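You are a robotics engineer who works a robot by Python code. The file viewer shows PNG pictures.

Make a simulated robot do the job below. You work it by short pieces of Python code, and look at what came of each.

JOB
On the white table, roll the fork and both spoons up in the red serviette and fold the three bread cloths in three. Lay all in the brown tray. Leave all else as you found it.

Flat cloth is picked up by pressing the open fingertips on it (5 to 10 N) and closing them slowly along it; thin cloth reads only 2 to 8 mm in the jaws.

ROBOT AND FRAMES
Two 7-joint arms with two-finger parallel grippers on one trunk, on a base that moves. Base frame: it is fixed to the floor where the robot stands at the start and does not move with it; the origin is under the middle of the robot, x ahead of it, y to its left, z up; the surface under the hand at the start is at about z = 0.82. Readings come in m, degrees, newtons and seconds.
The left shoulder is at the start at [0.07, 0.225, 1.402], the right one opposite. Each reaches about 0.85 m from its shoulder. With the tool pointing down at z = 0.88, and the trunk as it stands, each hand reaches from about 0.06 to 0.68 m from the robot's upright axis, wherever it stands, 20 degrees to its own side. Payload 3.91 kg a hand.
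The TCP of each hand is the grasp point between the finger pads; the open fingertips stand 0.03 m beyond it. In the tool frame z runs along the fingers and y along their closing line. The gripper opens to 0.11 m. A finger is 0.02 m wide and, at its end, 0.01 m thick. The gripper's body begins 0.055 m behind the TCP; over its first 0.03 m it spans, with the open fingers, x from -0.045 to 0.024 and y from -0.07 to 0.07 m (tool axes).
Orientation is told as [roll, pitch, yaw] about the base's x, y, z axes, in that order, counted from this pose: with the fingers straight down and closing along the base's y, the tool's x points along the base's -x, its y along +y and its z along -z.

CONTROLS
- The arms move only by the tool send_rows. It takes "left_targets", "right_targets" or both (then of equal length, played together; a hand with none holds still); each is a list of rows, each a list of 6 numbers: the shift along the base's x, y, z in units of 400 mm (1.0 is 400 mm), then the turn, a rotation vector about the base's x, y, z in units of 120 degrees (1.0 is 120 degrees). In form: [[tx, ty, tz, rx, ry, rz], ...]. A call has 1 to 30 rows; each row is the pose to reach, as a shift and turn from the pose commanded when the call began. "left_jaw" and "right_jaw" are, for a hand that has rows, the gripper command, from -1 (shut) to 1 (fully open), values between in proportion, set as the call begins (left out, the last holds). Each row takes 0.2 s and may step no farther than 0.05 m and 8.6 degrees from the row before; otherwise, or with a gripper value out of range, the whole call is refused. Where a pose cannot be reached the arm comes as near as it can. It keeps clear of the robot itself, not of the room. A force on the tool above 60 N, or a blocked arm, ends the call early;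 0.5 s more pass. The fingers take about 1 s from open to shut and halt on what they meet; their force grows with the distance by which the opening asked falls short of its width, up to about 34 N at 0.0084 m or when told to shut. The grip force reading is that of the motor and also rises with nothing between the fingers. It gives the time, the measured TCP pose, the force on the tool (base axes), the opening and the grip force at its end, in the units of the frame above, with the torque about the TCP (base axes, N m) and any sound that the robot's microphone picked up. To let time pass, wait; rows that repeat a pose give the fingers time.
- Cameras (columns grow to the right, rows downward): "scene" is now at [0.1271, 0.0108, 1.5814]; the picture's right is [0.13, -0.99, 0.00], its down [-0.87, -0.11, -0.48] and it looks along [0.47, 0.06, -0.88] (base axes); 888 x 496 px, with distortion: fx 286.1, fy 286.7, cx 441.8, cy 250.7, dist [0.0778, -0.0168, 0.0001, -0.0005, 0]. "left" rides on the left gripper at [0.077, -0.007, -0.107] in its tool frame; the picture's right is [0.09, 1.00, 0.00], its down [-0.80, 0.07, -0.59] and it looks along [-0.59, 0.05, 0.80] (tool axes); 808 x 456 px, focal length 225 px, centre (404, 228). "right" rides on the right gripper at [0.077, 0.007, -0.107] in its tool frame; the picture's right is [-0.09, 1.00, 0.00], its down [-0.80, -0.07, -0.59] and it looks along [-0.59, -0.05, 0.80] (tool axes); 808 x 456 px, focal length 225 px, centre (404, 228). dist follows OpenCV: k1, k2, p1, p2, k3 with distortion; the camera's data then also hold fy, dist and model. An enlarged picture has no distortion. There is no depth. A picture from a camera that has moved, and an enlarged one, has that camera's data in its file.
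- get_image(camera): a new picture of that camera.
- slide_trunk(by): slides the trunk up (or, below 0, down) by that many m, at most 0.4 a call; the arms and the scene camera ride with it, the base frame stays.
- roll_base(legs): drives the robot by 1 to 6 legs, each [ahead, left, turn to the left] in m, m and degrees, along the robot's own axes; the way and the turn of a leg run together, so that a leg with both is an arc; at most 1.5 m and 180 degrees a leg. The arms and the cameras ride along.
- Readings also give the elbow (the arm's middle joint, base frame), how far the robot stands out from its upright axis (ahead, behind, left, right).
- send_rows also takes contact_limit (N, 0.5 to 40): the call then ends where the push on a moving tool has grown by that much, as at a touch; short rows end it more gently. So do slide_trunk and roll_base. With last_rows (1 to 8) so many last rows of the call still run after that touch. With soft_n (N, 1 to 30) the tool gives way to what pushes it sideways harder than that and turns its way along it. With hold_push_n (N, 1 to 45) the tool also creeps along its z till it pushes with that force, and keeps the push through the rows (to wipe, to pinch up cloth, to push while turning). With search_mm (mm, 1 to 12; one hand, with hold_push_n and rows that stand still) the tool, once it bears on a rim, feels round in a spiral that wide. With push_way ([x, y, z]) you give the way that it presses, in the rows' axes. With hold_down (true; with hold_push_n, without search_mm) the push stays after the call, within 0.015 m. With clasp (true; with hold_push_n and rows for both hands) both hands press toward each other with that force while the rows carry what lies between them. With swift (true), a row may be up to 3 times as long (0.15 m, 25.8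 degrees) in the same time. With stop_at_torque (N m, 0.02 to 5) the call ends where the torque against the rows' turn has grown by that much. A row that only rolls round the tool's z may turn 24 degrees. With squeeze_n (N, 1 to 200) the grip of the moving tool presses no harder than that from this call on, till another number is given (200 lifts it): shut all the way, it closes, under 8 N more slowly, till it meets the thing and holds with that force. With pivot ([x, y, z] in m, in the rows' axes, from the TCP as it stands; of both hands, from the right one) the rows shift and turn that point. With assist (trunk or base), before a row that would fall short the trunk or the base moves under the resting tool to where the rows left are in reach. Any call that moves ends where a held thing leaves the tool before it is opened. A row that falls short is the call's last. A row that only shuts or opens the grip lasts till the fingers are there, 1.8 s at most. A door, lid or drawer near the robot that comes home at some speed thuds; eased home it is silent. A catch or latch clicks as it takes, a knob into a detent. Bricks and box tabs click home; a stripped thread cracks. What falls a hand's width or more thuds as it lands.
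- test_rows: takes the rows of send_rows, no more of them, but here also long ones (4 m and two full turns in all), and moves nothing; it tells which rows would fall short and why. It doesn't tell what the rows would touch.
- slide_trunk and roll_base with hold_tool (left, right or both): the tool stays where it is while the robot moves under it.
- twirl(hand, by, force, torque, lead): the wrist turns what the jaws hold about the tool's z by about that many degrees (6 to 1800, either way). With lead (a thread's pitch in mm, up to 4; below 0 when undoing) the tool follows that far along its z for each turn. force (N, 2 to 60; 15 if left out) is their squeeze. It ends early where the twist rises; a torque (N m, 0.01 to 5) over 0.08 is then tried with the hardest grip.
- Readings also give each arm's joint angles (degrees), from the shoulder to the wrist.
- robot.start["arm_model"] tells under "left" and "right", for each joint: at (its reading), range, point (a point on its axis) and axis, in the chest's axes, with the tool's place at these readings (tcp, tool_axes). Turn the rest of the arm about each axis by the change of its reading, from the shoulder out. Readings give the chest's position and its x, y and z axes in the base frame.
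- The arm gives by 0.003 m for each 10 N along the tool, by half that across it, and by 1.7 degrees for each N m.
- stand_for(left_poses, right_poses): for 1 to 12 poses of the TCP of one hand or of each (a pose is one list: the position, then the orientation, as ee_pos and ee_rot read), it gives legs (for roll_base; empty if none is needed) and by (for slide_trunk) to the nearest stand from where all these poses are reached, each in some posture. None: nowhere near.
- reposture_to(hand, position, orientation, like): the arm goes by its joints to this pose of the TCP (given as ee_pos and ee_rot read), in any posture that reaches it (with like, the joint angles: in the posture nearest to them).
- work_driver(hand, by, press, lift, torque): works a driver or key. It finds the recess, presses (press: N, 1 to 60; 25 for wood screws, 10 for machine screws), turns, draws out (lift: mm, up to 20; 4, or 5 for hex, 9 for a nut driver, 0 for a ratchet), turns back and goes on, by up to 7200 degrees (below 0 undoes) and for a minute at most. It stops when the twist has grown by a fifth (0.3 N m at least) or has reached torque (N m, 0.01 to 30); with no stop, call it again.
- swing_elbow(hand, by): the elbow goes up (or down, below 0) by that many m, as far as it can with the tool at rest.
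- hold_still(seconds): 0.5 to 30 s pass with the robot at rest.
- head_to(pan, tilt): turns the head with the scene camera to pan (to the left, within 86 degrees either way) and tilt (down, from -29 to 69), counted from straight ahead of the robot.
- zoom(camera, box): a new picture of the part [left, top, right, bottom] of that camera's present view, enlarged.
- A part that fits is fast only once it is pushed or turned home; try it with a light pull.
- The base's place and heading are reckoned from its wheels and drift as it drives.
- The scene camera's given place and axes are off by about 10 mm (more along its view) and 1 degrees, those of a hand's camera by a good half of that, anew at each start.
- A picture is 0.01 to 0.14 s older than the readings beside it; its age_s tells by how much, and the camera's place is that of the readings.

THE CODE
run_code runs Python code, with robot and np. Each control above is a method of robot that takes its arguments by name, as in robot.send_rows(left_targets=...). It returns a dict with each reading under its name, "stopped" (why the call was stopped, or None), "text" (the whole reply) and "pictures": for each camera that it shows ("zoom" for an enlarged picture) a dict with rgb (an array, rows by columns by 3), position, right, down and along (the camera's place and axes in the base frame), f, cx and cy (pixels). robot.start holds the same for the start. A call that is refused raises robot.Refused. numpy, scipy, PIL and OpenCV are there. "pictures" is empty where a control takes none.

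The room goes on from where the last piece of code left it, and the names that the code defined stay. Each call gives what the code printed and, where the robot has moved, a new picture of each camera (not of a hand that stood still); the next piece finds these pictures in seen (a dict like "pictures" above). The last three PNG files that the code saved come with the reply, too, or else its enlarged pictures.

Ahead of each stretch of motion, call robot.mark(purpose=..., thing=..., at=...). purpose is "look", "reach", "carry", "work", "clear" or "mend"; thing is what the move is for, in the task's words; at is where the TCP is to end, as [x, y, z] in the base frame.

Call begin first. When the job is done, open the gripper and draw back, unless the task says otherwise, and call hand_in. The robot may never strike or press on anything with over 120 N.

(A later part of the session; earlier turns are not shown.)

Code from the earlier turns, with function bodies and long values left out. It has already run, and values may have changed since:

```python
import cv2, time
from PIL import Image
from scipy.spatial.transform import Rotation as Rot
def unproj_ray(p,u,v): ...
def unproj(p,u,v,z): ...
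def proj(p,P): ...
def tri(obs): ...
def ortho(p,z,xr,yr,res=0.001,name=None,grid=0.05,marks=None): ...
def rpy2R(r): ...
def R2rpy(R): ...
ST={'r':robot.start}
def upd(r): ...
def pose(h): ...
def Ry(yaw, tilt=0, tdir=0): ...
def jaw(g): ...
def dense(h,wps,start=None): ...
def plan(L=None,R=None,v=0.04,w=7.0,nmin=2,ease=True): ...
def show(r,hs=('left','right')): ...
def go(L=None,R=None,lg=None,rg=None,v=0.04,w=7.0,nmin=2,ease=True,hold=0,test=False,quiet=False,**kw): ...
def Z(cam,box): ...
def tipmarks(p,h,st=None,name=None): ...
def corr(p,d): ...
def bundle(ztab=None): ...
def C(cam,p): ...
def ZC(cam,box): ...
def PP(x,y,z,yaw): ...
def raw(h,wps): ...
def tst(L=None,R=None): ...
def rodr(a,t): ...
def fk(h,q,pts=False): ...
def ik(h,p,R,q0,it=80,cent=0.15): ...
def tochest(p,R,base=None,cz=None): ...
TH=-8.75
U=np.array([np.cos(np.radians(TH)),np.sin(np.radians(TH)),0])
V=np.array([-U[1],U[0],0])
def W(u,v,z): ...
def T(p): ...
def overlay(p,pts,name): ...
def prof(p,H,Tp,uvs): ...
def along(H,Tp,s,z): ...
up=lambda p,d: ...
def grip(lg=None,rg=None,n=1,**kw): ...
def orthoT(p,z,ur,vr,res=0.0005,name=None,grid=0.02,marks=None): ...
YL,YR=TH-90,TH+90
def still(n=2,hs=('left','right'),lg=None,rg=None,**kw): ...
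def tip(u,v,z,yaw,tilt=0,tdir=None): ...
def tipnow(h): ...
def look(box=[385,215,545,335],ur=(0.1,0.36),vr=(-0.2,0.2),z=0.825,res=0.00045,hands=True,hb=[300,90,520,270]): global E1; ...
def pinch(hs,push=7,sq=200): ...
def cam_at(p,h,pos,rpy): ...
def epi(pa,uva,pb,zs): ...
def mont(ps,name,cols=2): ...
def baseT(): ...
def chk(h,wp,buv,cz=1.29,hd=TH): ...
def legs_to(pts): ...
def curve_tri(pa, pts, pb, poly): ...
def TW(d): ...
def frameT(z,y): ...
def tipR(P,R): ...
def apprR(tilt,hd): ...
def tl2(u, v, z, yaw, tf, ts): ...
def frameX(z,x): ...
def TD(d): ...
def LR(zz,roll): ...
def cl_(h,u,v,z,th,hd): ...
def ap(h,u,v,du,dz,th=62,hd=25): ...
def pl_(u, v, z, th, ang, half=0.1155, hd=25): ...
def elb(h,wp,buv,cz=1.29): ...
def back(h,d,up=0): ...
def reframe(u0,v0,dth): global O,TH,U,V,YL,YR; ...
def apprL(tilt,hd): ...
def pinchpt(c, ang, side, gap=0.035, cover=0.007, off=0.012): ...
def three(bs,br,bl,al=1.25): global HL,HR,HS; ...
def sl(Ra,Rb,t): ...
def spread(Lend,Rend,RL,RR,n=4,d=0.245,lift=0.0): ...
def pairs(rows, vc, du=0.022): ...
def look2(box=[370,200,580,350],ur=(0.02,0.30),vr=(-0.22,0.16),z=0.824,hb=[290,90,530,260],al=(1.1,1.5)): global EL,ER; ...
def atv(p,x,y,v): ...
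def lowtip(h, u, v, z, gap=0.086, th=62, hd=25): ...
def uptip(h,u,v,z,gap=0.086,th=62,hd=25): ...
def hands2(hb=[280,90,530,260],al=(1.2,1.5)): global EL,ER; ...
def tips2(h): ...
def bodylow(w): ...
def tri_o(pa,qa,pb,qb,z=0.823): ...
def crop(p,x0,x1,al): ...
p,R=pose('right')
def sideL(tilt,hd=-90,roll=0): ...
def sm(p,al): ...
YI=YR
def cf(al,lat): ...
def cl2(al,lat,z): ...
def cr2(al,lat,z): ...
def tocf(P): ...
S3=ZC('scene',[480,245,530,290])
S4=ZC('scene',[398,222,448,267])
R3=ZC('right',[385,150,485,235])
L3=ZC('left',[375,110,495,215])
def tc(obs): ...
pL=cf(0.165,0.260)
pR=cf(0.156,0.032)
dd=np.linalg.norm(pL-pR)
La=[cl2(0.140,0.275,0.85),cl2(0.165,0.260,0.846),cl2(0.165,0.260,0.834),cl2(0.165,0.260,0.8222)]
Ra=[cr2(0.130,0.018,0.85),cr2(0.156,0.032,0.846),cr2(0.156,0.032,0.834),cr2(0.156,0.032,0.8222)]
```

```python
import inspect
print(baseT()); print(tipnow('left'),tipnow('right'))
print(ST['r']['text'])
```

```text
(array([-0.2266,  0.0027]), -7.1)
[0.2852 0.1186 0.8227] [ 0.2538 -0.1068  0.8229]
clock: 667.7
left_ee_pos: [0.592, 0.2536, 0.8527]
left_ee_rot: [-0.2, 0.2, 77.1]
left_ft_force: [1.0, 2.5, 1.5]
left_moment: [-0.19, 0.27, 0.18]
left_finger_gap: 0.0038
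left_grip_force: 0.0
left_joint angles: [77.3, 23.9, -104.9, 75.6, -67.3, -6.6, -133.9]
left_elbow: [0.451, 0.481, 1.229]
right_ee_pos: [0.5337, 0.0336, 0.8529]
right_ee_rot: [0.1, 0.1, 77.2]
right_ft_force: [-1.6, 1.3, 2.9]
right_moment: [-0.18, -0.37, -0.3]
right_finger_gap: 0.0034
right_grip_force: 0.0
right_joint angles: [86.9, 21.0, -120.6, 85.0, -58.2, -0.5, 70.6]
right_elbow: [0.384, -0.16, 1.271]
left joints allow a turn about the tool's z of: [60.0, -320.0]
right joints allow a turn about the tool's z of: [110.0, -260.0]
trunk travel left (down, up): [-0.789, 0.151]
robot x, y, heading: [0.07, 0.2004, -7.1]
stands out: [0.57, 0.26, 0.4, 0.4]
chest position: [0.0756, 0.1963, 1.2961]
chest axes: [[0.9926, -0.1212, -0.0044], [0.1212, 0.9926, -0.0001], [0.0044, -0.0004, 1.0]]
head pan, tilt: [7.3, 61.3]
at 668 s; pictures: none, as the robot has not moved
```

```python
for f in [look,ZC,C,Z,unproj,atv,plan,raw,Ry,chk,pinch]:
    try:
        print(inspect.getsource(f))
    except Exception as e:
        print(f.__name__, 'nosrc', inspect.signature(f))
p=C('scene'); Image.fromarray(p['rgb']).save('s.png')
l=C('left'); r_=C('right')
Image.fromarray(l['rgb']).save('a.png');Image.fromarray(r_['rgb']).save('b.png')
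```

```text
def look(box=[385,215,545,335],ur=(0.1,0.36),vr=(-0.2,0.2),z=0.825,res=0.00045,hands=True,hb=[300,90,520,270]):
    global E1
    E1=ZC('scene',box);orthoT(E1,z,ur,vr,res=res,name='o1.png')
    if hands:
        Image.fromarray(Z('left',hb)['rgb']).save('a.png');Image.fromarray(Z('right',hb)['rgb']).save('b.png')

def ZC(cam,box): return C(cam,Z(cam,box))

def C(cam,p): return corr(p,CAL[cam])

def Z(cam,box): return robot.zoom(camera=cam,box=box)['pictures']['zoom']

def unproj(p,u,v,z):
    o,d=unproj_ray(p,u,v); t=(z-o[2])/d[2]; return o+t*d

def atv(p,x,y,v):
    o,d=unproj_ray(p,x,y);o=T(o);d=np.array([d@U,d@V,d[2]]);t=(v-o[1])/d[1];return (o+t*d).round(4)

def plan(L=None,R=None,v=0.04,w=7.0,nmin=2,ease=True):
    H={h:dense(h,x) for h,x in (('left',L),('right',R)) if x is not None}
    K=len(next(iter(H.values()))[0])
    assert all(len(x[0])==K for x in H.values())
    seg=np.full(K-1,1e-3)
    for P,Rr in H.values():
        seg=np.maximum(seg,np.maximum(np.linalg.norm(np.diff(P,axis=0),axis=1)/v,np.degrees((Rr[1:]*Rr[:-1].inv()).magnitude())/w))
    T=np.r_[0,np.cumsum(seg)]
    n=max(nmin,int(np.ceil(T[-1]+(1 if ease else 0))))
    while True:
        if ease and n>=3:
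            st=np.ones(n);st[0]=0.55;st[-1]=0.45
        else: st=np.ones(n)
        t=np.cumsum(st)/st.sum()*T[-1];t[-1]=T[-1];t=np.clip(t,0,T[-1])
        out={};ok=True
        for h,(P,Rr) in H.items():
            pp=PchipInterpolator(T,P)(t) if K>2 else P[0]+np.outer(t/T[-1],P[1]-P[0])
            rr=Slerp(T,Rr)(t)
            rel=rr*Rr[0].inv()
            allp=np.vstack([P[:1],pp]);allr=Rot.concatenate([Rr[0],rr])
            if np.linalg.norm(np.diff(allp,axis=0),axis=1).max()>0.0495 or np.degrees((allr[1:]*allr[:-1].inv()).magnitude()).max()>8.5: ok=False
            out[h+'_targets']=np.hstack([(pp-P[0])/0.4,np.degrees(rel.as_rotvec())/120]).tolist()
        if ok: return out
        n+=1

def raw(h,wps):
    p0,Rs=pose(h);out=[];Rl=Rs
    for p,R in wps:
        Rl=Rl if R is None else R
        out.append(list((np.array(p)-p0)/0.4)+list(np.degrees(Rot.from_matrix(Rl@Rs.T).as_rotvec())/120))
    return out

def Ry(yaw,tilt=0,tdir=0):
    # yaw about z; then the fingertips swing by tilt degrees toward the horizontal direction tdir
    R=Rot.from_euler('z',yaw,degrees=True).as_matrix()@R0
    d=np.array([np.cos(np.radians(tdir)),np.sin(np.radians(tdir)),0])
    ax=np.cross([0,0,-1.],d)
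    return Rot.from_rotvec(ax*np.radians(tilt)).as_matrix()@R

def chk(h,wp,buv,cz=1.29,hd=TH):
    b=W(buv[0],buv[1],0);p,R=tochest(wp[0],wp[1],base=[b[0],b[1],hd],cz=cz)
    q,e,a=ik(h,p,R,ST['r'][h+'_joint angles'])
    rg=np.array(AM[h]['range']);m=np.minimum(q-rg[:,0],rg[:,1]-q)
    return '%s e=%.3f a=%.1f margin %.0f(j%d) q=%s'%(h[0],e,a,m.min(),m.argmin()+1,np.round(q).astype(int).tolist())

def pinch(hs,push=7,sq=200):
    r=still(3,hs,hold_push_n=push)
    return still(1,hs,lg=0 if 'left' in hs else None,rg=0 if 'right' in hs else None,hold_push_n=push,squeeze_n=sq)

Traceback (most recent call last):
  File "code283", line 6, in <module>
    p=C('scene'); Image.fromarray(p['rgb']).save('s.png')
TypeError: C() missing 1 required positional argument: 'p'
at 668 s; pictures: none, as the robot has not moved
```

```python
def G(cam): return C(cam,robot.get_image(camera=cam)['pictures'][cam])
p=G('scene'); Image.fromarray(p['rgb']).save('s.png')
l=G('left'); r_=G('right')
Image.fromarray(l['rgb']).save('a.png');Image.fromarray(r_['rgb']).save('b.png')
```

```text
at 668 s; pictures: s.png, a.png, b.png
```

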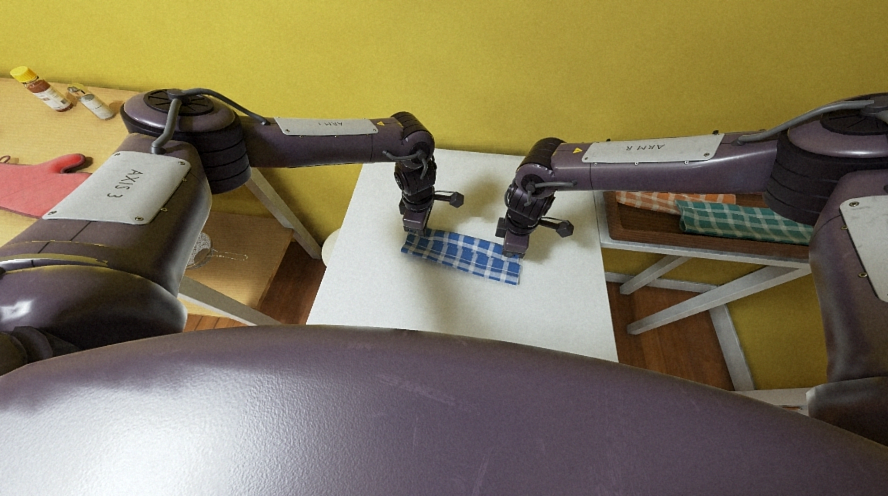

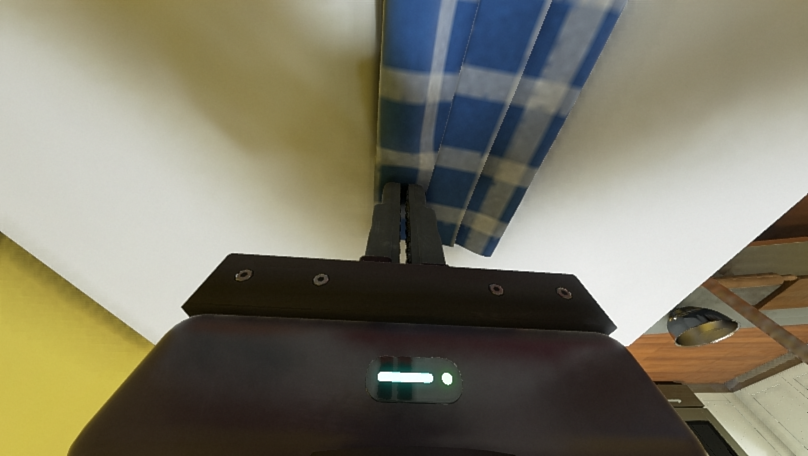

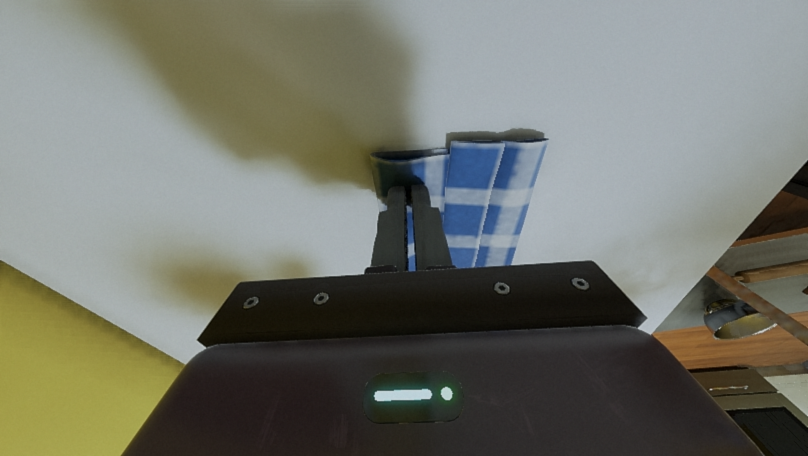

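```python
print(W(0,0,0),U,V)
il=orthoT(l,0.824,(0.15,0.33),(-0.08,0.19),res=0.0003,name='a.png',grid=0.02)
ir=orthoT(r_,0.824,(0.13,0.31),(-0.17,0.05),res=0.0003,name='b.png',grid=0.02)
E1=ZC('scene',[380,200,560,320]);orthoT(E1,0.824,(0.1,0.36),(-0.2,0.22),res=0.00045,name='o1.png');
```

```text
[0.2946 0.1703 0.    ] [ 0.9927 -0.121   0.    ] [0.121  0.9927 0.    ]
at 668 s; pictures: a.png, b.png, o1.png
```

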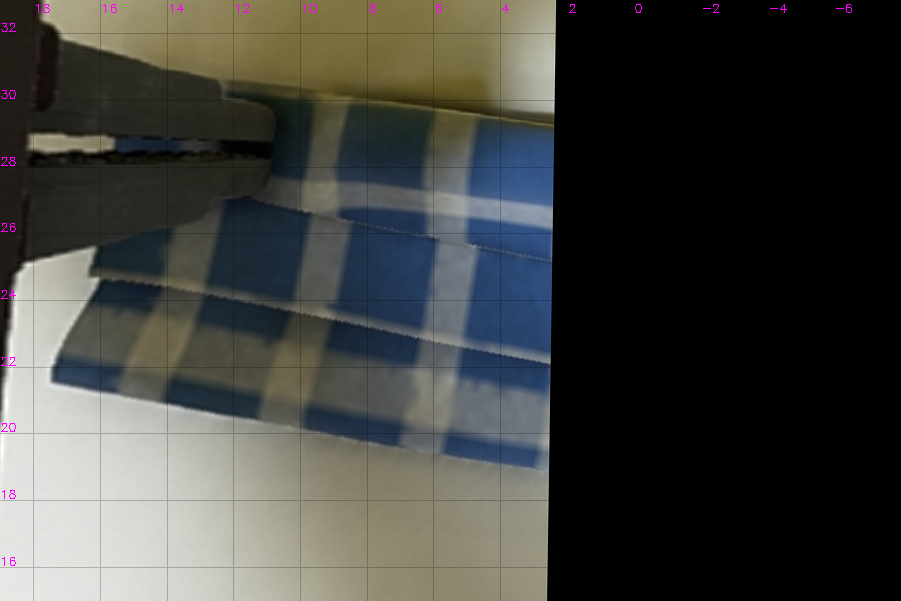

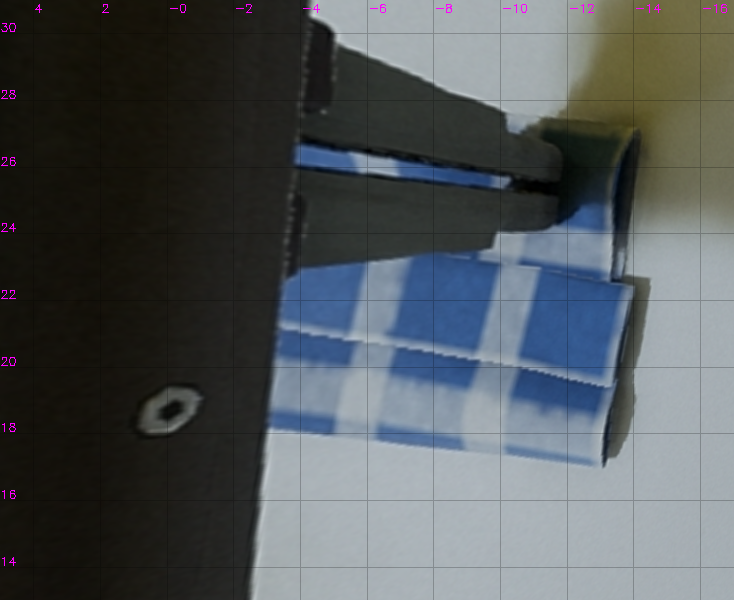

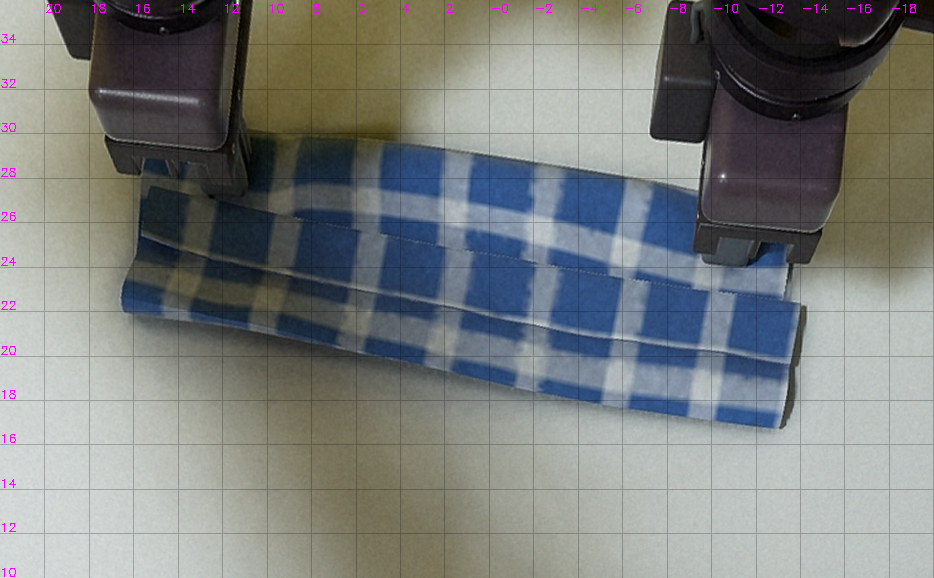

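```python
print(YL,YR,YI,TH)
pL,RL=pose('left');pR,RR=pose('right')
d=0.2276
L=[tip(0.061,0.006+d/2,0.8222,YI+2.0)];R=[tip(0.061,0.006-d/2,0.8222,YR+2.0)]
print(np.degrees(Rot.from_matrix(L[0][1]@RL.T).as_rotvec()),np.degrees(Rot.from_matrix(R[0][1]@RR.T).as_rotvec()))
go(L,R,v=0.02,test=True);
```

```text
-96.95 83.05 83.05 -6.95
[0.2288 0.1667 7.9496] [ 0.0834 -0.1143  7.8501]
13 rows: every row is in reach
at 668 s; pictures: scene
```

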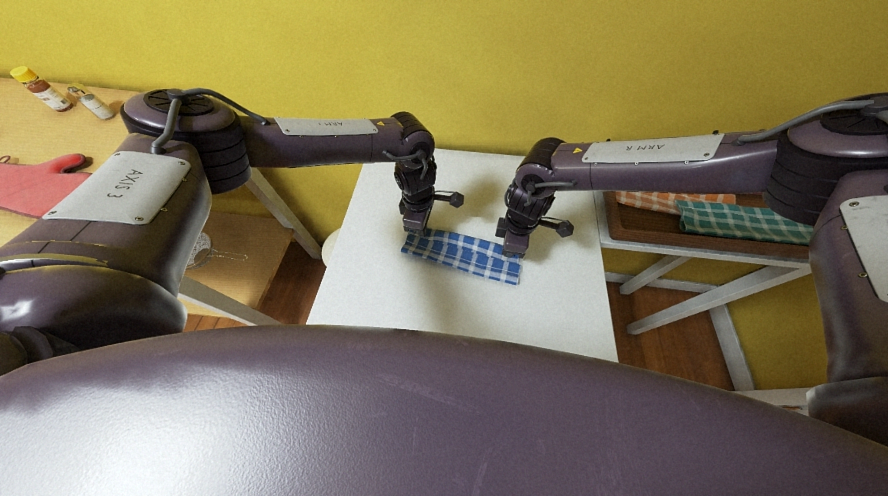

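```python
robot.mark(purpose='work',thing='blue bread cloth',at=[float(x) for x in W(0.06,0.12,0.852)])
L=[tip(0.10,0.006+d/2,0.8222,YI+2.0)];R=[tip(0.10,0.006-d/2,0.8222,YR+2.0)]
go(L,R,v=0.02,hold=2)
print(tipnow('left'),tipnow('right'))
l=G('left'); r_=G('right')
orthoT(l,0.822,(-0.04,0.14),(-0.05,0.19),res=0.0003,name='a.png',grid=0.02)
orthoT(r_,0.822,(-0.04,0.14),(-0.19,0.05),res=0.0003,name='b.png',grid=0.02);
```

```text
t=670.6 stopped=None
  left [0.4081, 0.2774, 0.8525] [-0.1, 0.0, 85.3] F[3.8, 2.4, 3.1] gap 0.0038 grip 0.1 q[72, 38, -107, 115, -70, -25, -103]
  right [0.3807, 0.051, 0.8526] [-0.2, 0.1, 84.9] F[3.1, 0.8, 5.3] gap 0.0034 grip 0.0 q[86, 29, -124, 115, -58, -18, 81]
  >> left joints allow a turn about the tool's z of: [80.0, -280.0] | right joints allow a turn about the tool's z of: [100.0, -260.0] (16s real)
[0.0997 0.1201 0.8225] [ 0.1    -0.108   0.8226]
at 671 s; pictures: scene, right, left, a.png, b.png
```

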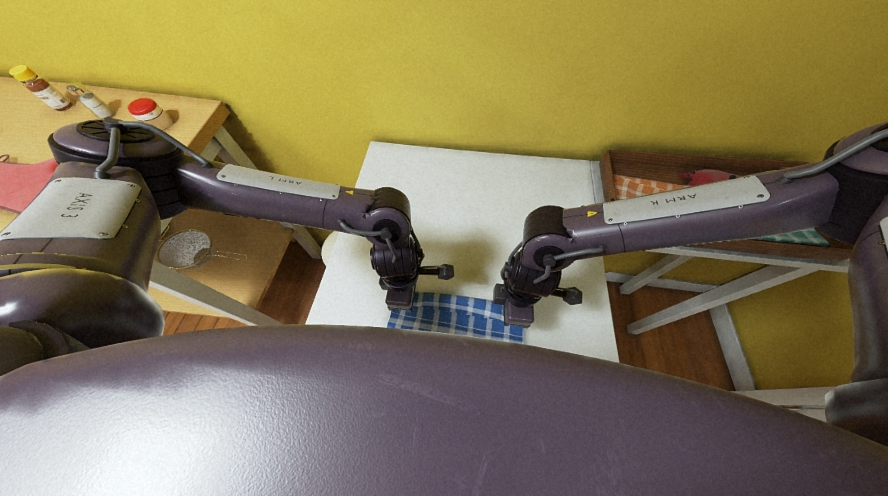

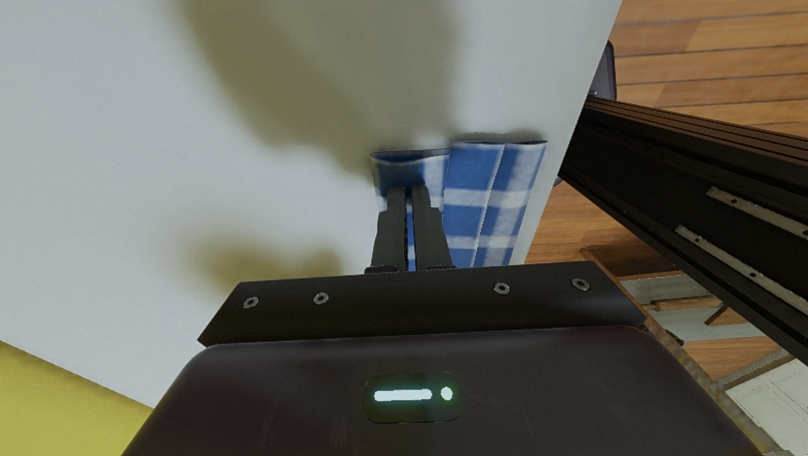

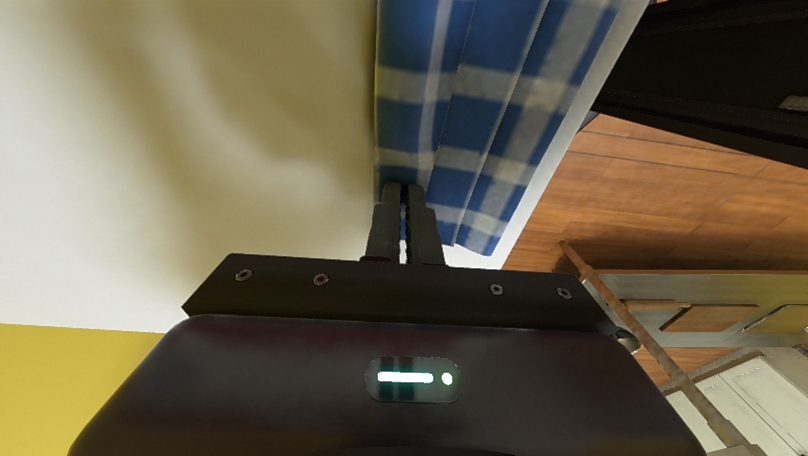

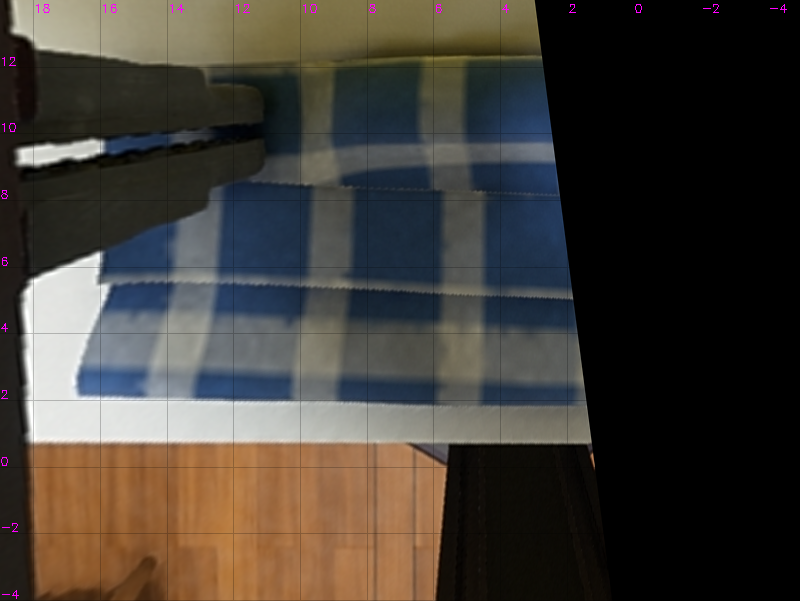

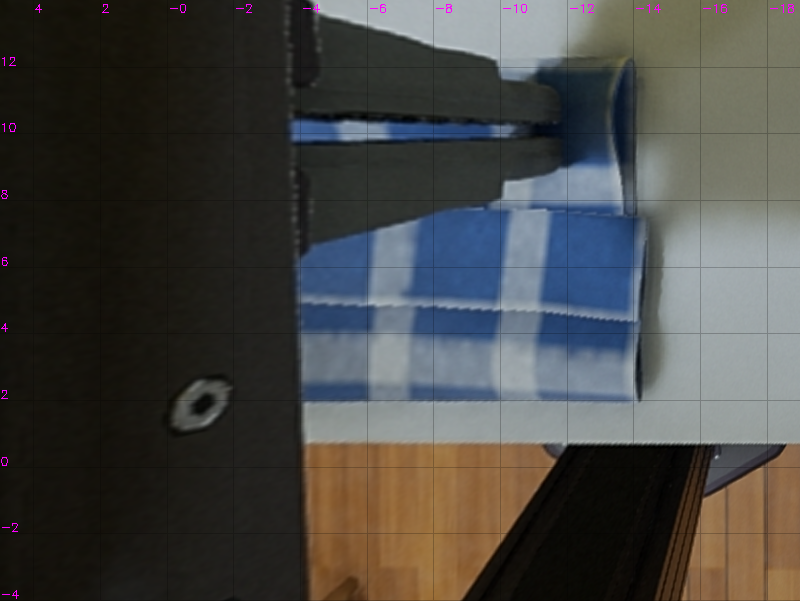

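```python
L=[tip(0.061,0.006+d/2,0.8222,YI+2.0)];R=[tip(0.061,0.006-d/2,0.8222,YR+2.0)]
go(L,R,v=0.012,hold=2)
print(tipnow('left'),tipnow('right'))
l=G('left'); r_=G('right')
orthoT(l,0.820,(-0.06,0.12),(-0.05,0.19),res=0.0003,name='a.png',grid=0.02)
orthoT(r_,0.820,(-0.06,0.12),(-0.19,0.05),res=0.0003,name='b.png',grid=0.02);
```

```text
t=672.3 stopped=None
  left [0.3696, 0.2817, 0.8525] [0.0, 0.0, 85.3] F[4.0, 0.6, 2.7] gap 0.0038 grip 0.0 q[70, 38, -109, 120, -70, -29, -98]
  right [0.342, 0.0563, 0.8525] [-0.2, 0.1, 85.0] F[2.3, -0.9, 7.0] gap 0.0034 grip 0.1 q[85, 28, -125, 121, -59, -23, 86]
  >> left joints allow a turn about the tool's z of: [90.0, -270.0] | right joints allow a turn about the tool's z of: [90.0, -270.0] (9s real)
[0.061  0.1197 0.8225] [ 0.0609 -0.1075  0.8225]
at 673 s; pictures: scene, right, left, a.png, b.png
```

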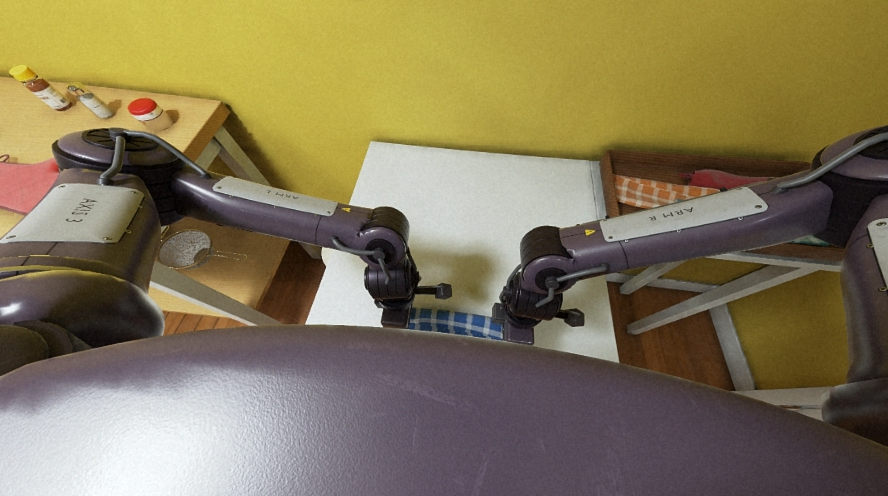

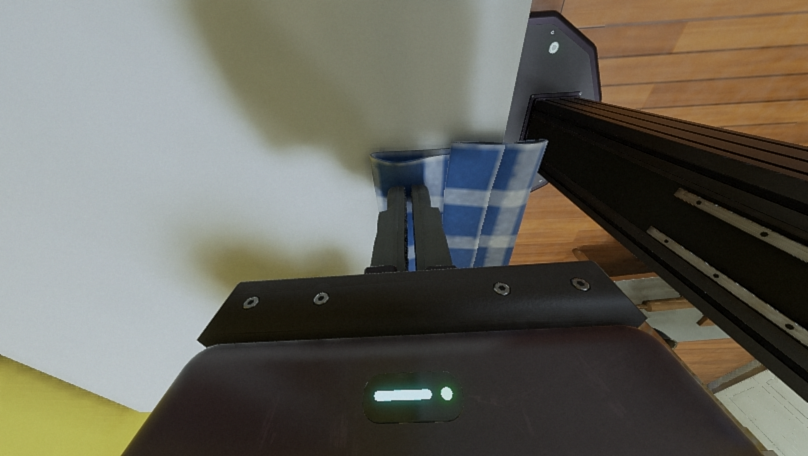

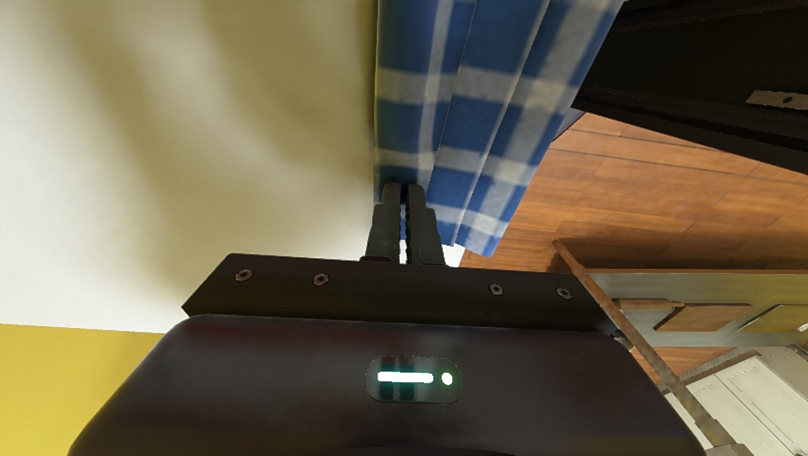

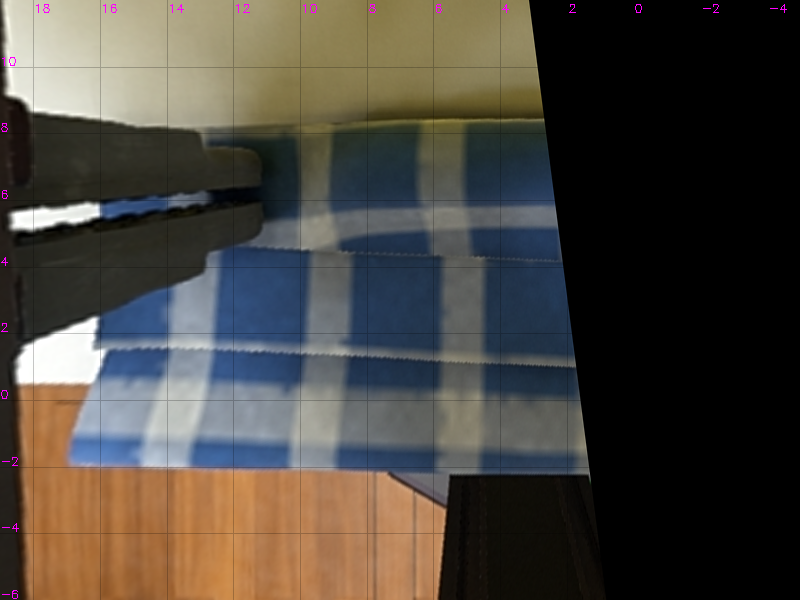

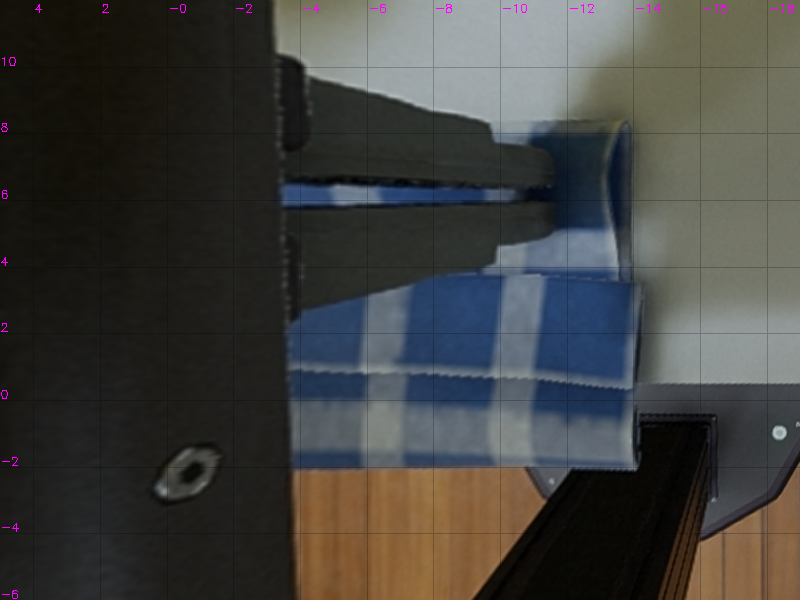

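```python
L=[tip(0.061,0.12,0.848,YI+2),tip(0.068,0.155,0.895,YI+45),tip(0.08,0.18,0.915,YI+92)]
R=[tip(0.061,-0.108,0.848,YR+2),tip(0.068,-0.125,0.895,YR+12,12,TH+12),tip(0.08,-0.15,0.915,YR+25,30,TH+25)]
t_=go(L,R,test=True)
for w_ in L+R: print(bodylow(w_))
for h,vv in (('left',0.136),('right',-0.110)):
    print(chk(h,cl_(h,0.002,vv,0.826,62,25),(-0.40,0.013)), chk(h,cl_(h,-0.06,vv+(0.028 if h=='left' else -0.028),0.835,62,25),(-0.40,0.013)))
if 'every row' in t_['text']:
    robot.mark(purpose='reach',thing='blue bread cloth',at=[float(x) for x in cl_('left',0.002,0.136,0.826,62,25)[0]])
    go(L,R)
    r=upd(robot.roll_base(legs=legs_to([(-0.40,0.013)])));print(r['stopped'],baseT())
    print(tipnow('left'),tipnow('right'))
```

```text
15 rows: right hand would fall short: row 13, 14, 15 (row 13: joint 4 at its end (1 is at the shoulder); short by 0.004 m and 3.0 degrees; the last pose is in reach with the trunk moved by 0.05 m; with assist the robot looks for a place from which the rows are in reach)
[0.129 0.167 0.933]
[0.086 0.236 0.98 ]
[0.033 0.248 1.   ]
[ 0.129 -0.061  0.933]
[-0.026 -0.099  0.964]
[-0.032 -0.153  0.954]
l e=0.000 a=0.0 margin 30(j4) q=[4, 59, -79, 114, 41, -17, -52] l e=0.000 a=0.0 margin 25(j4) q=[-5, 65, -80, 119, 50, -10, -56]
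r e=0.000 a=0.0 margin 32(j4) q=[17, 57, -91, 112, 42, -19, -49] r e=0.078 a=19.1 margin 0(j3) q=[71, 10, -147, 114, -84, -115, 143]
at 673 s; pictures: scene
```

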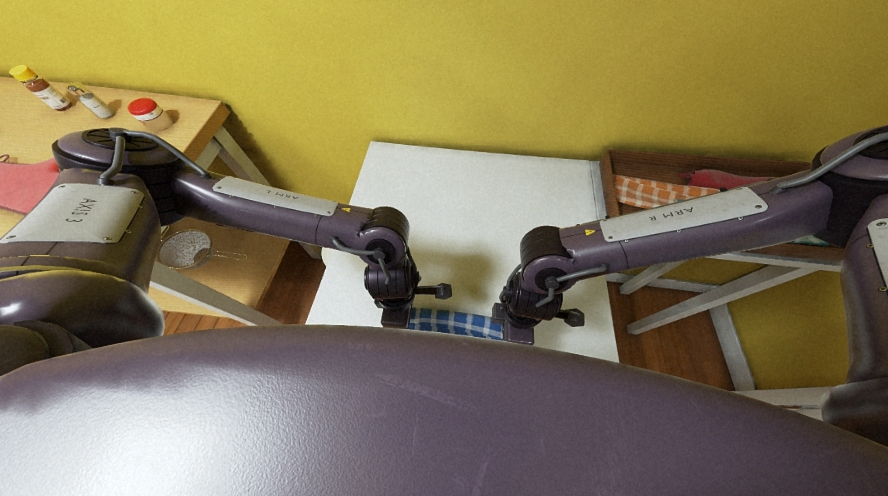

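```python
L=[tip(0.061,0.12,0.848,YI+2),tip(0.09,0.15,0.885,YI+45),tip(0.13,0.17,0.90,YI+92)]
R=[tip(0.061,-0.108,0.848,YR+2),tip(0.09,-0.125,0.885,YR+12,12,TH+12),tip(0.13,-0.145,0.90,YR+25,30,TH+25)]
t_=go(L,R,test=True)
if 'every row' in t_['text']:
    robot.mark(purpose='reach',thing='blue bread cloth',at=[float(x) for x in cl_('left',0.002,0.136,0.826,62,25)[0]])
    go(L,R)
    r=upd(robot.roll_base(legs=legs_to([(-0.40,0.013)])));print(r['stopped'],baseT())
    print(tipnow('left'),tipnow('right'))
```

```text
15 rows: every row is in reach
t=676.1 stopped=None
  left [0.4446, 0.3228, 0.9296] [0.2, -0.3, 174.7] F[1.6, 1.4, -0.9] gap 0.0038 grip 0.0 q[89, 48, -110, 122, -72, -11, -16]
  right [0.3916, 0.0042, 0.9247] [-29.8, -0.1, 108.1] F[0.6, -1.1, -0.9] gap 0.0034 grip 0.1 q[84, 66, -125, 138, -29, -46, 19]
  >> left joints allow a turn about the tool's z of: [160.0, -190.0] | right joints allow a turn about the tool's z of: [160.0, -200.0] (6s real)
None (array([-0.3971,  0.0075]), -6.7)
[-0.0426  0.1807  0.8999] [-0.0426 -0.1353  0.8984]
at 678 s; pictures: scene, right, left
```

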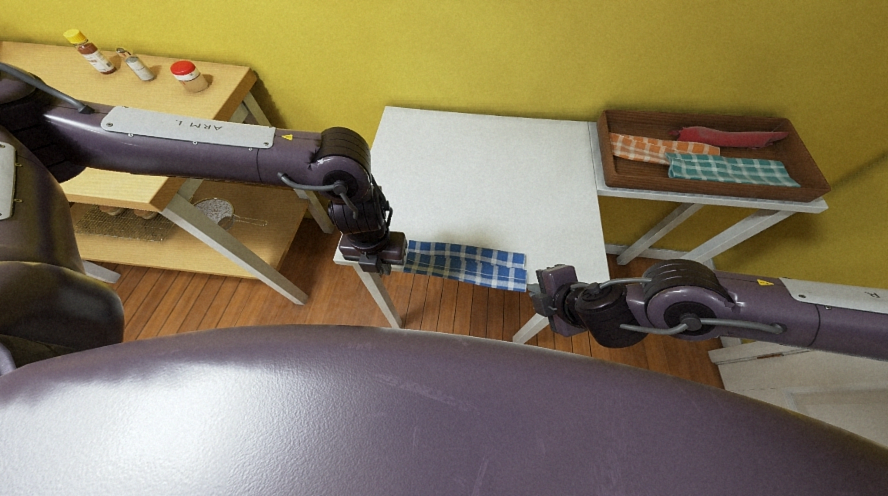

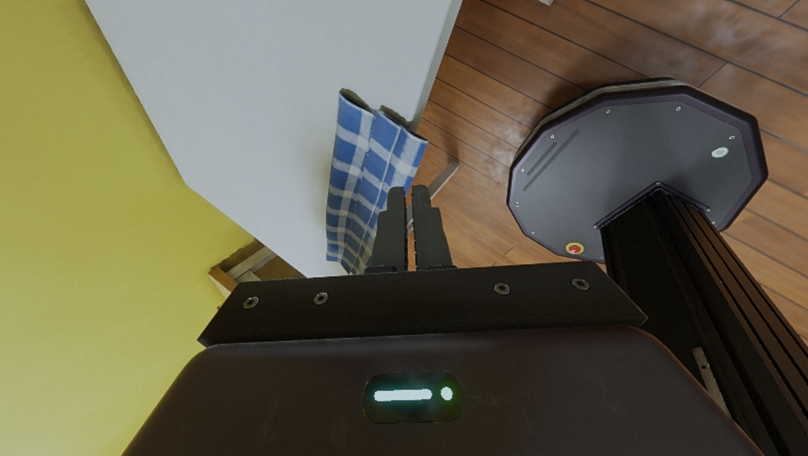

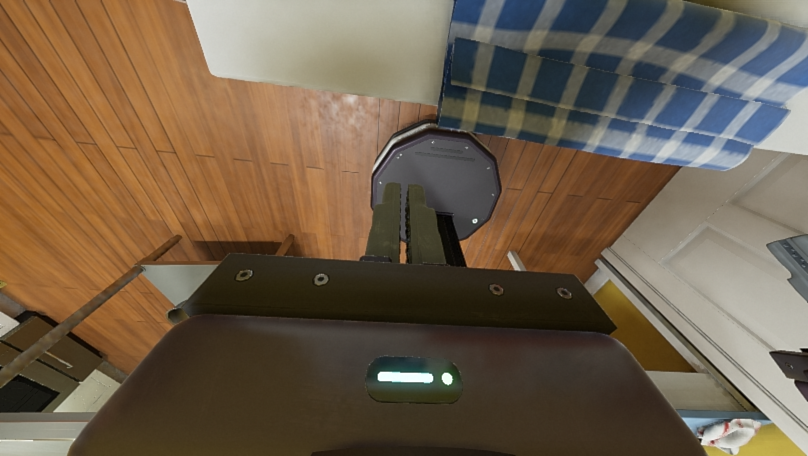

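```python
l=G('left'); r_=G('right')
orthoT(l,0.821,(-0.06,0.12),(-0.17,0.22),res=0.0004,name='a.png',grid=0.02)
orthoT(r_,0.821,(-0.06,0.12),(-0.2,0.1),res=0.0004,name='b.png',grid=0.02);
L=[tip(-0.06,0.175,0.88,YI+125,30,TH-25),cl_('left',-0.055,0.163,0.835,62,25)]
R=[tip(-0.06,-0.138,0.875,YR+25,48,TH+25),cl_('right',-0.055,-0.137,0.835,62,25)]
t_=go(L,R,test=True)
```

```text
14 rows: every row is in reach
at 678 s; pictures: scene, a.png, b.png
```

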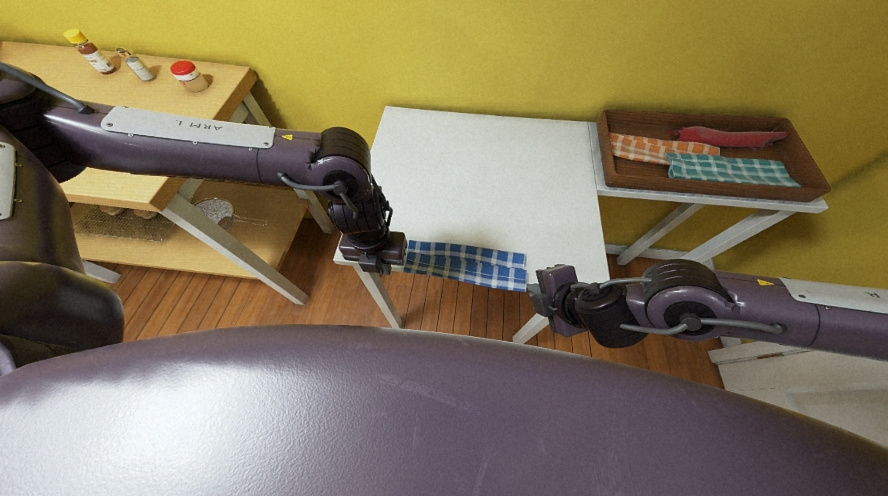

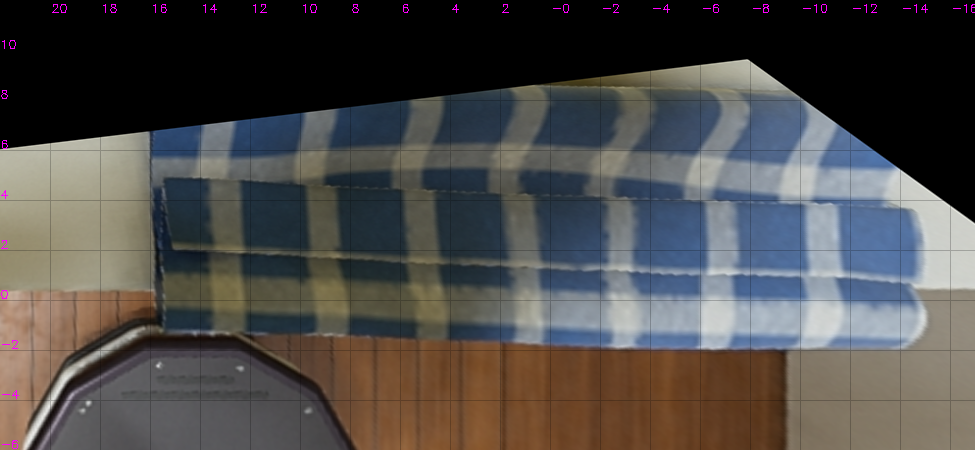

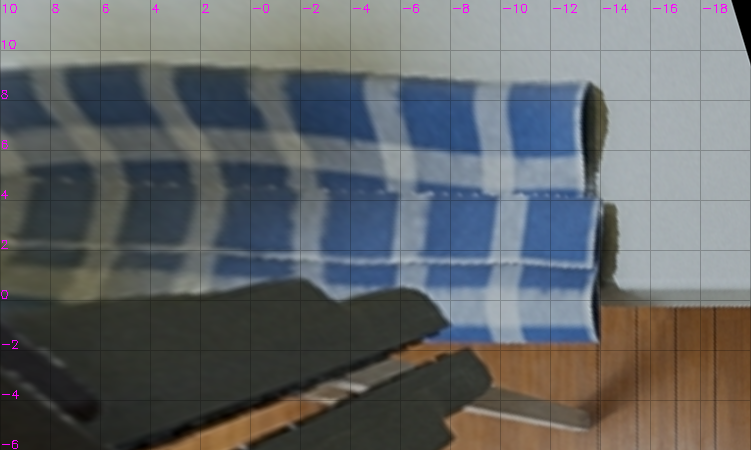

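```python
vc=0.010;hw=0.118
L=[tip(-0.06,0.17,0.88,YI+125,30,TH-25),cl_('left',-0.048,vc+hw+0.023,0.835,62,25),cl_('left',0.001,vc+hw,0.826,62,25)]
R=[tip(-0.06,-0.136,0.875,YR+25,48,TH+25),cl_('right',-0.048,vc-hw-0.023,0.835,62,25),cl_('right',0.001,vc-hw,0.826,62,25)]
t_=go(L,R,v=0.025,test=True)
if 'every row' in t_['text']:
    go(L,R,lg=0.09,rg=0.09,v=0.025)
    print(tipnow('left'),tipnow('right'),tips2('left'),tips2('right'))
    hands2([250,60,560,280],(1.2,1.4))
```

```text
16 rows: every row is in reach
t=681.9 stopped=None
  left [0.2888, 0.3113, 0.8401] [62.2, -0.1, -122.0] F[-0.1, 4.0, 0.2] gap 0.0897 grip 0.1 q[38, 55, -118, 111, 54, -24, -42]
  right [0.2572, 0.0548, 0.8402] [-61.9, 0.0, 108.2] F[2.5, -2.8, 0.2] gap 0.0901 grip 0.1 q[36, 55, -116, 111, 53, -24, -43]
  >> left joints allow a turn about the tool's z of: [140.0, -220.0] | right joints allow a turn about the tool's z of: [220.0, -140.0] (3s real)
[0.0012 0.128  0.8261] [ 0.0008 -0.1079  0.8261] (array([0.0202, 0.1192, 0.8658]), array([-0.0178,  0.1368,  0.7864])) (array([ 0.02  , -0.0989,  0.8658]), array([-0.0184, -0.1169,  0.7863]))
at 682 s; pictures: scene, right, left, a.png, b.png
```

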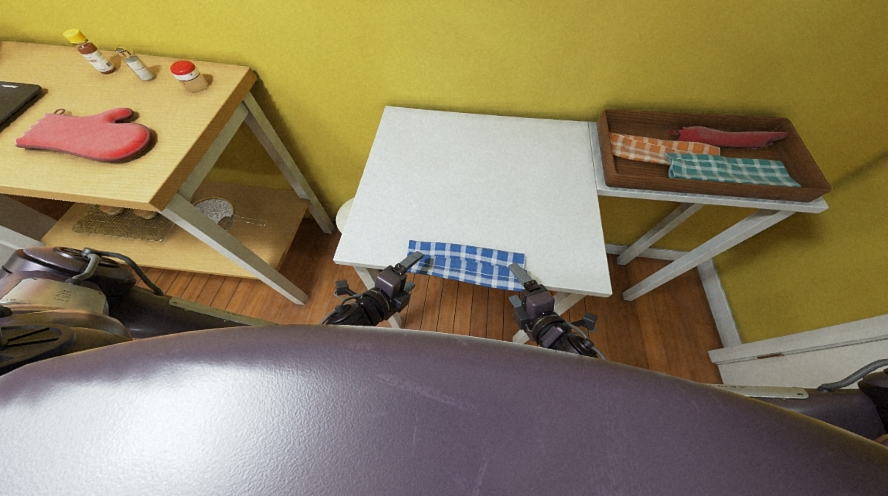

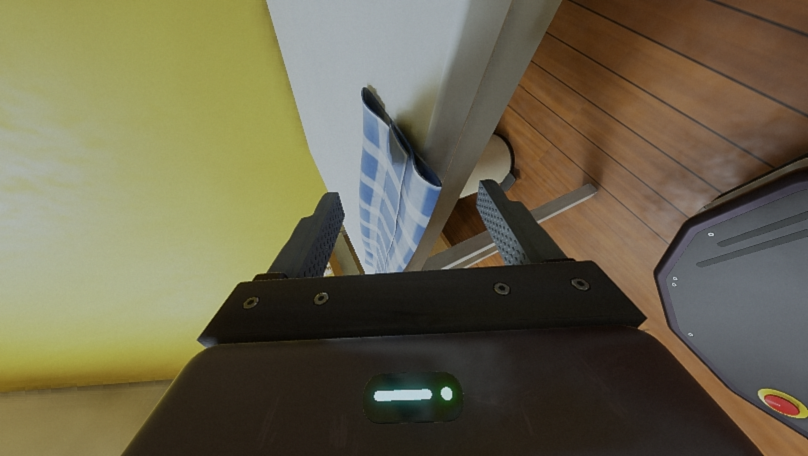

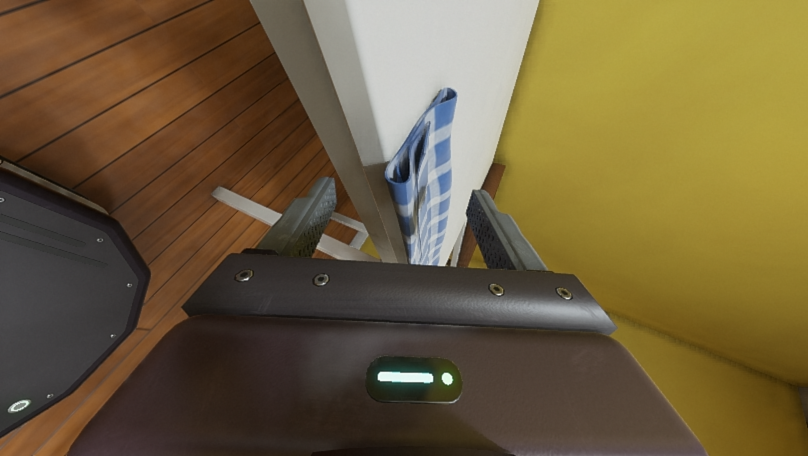

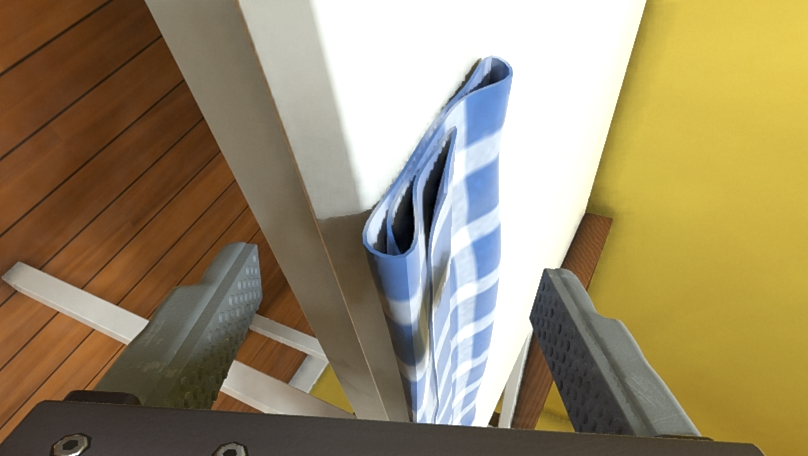

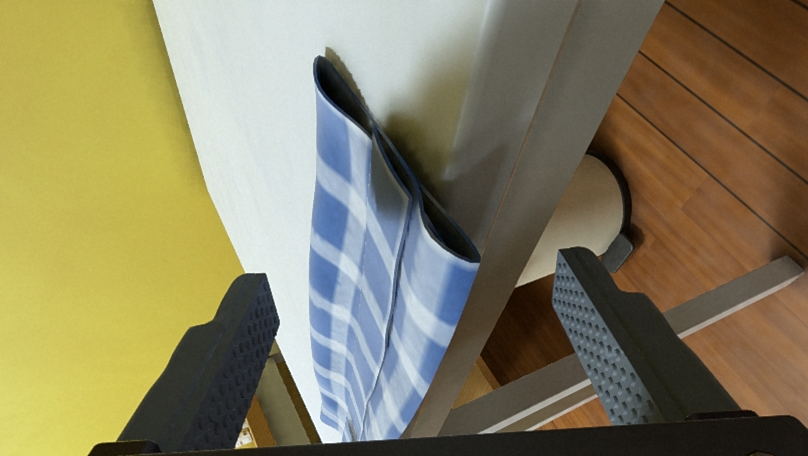

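```python
grip(0,0,squeeze_n=200)
hands2([290,90,530,260],(1.2,1.4))
```

```text
t=683.5 stopped=None
  left [0.2896, 0.3111, 0.8414] [62.3, -0.2, -122.0] F[1.7, 0.8, 2.9] gap 0.0034 grip 33.9 q[38, 55, -118, 111, 54, -24, -42]
  right [0.2576, 0.0546, 0.84] [-62.1, 0.0, 108.2] F[1.8, -0.7, 0.1] gap 0.0042 grip 34.2 q[36, 55, -116, 111, 54, -24, -43]
at 684 s; pictures: scene, right, left, a.png, b.png
```

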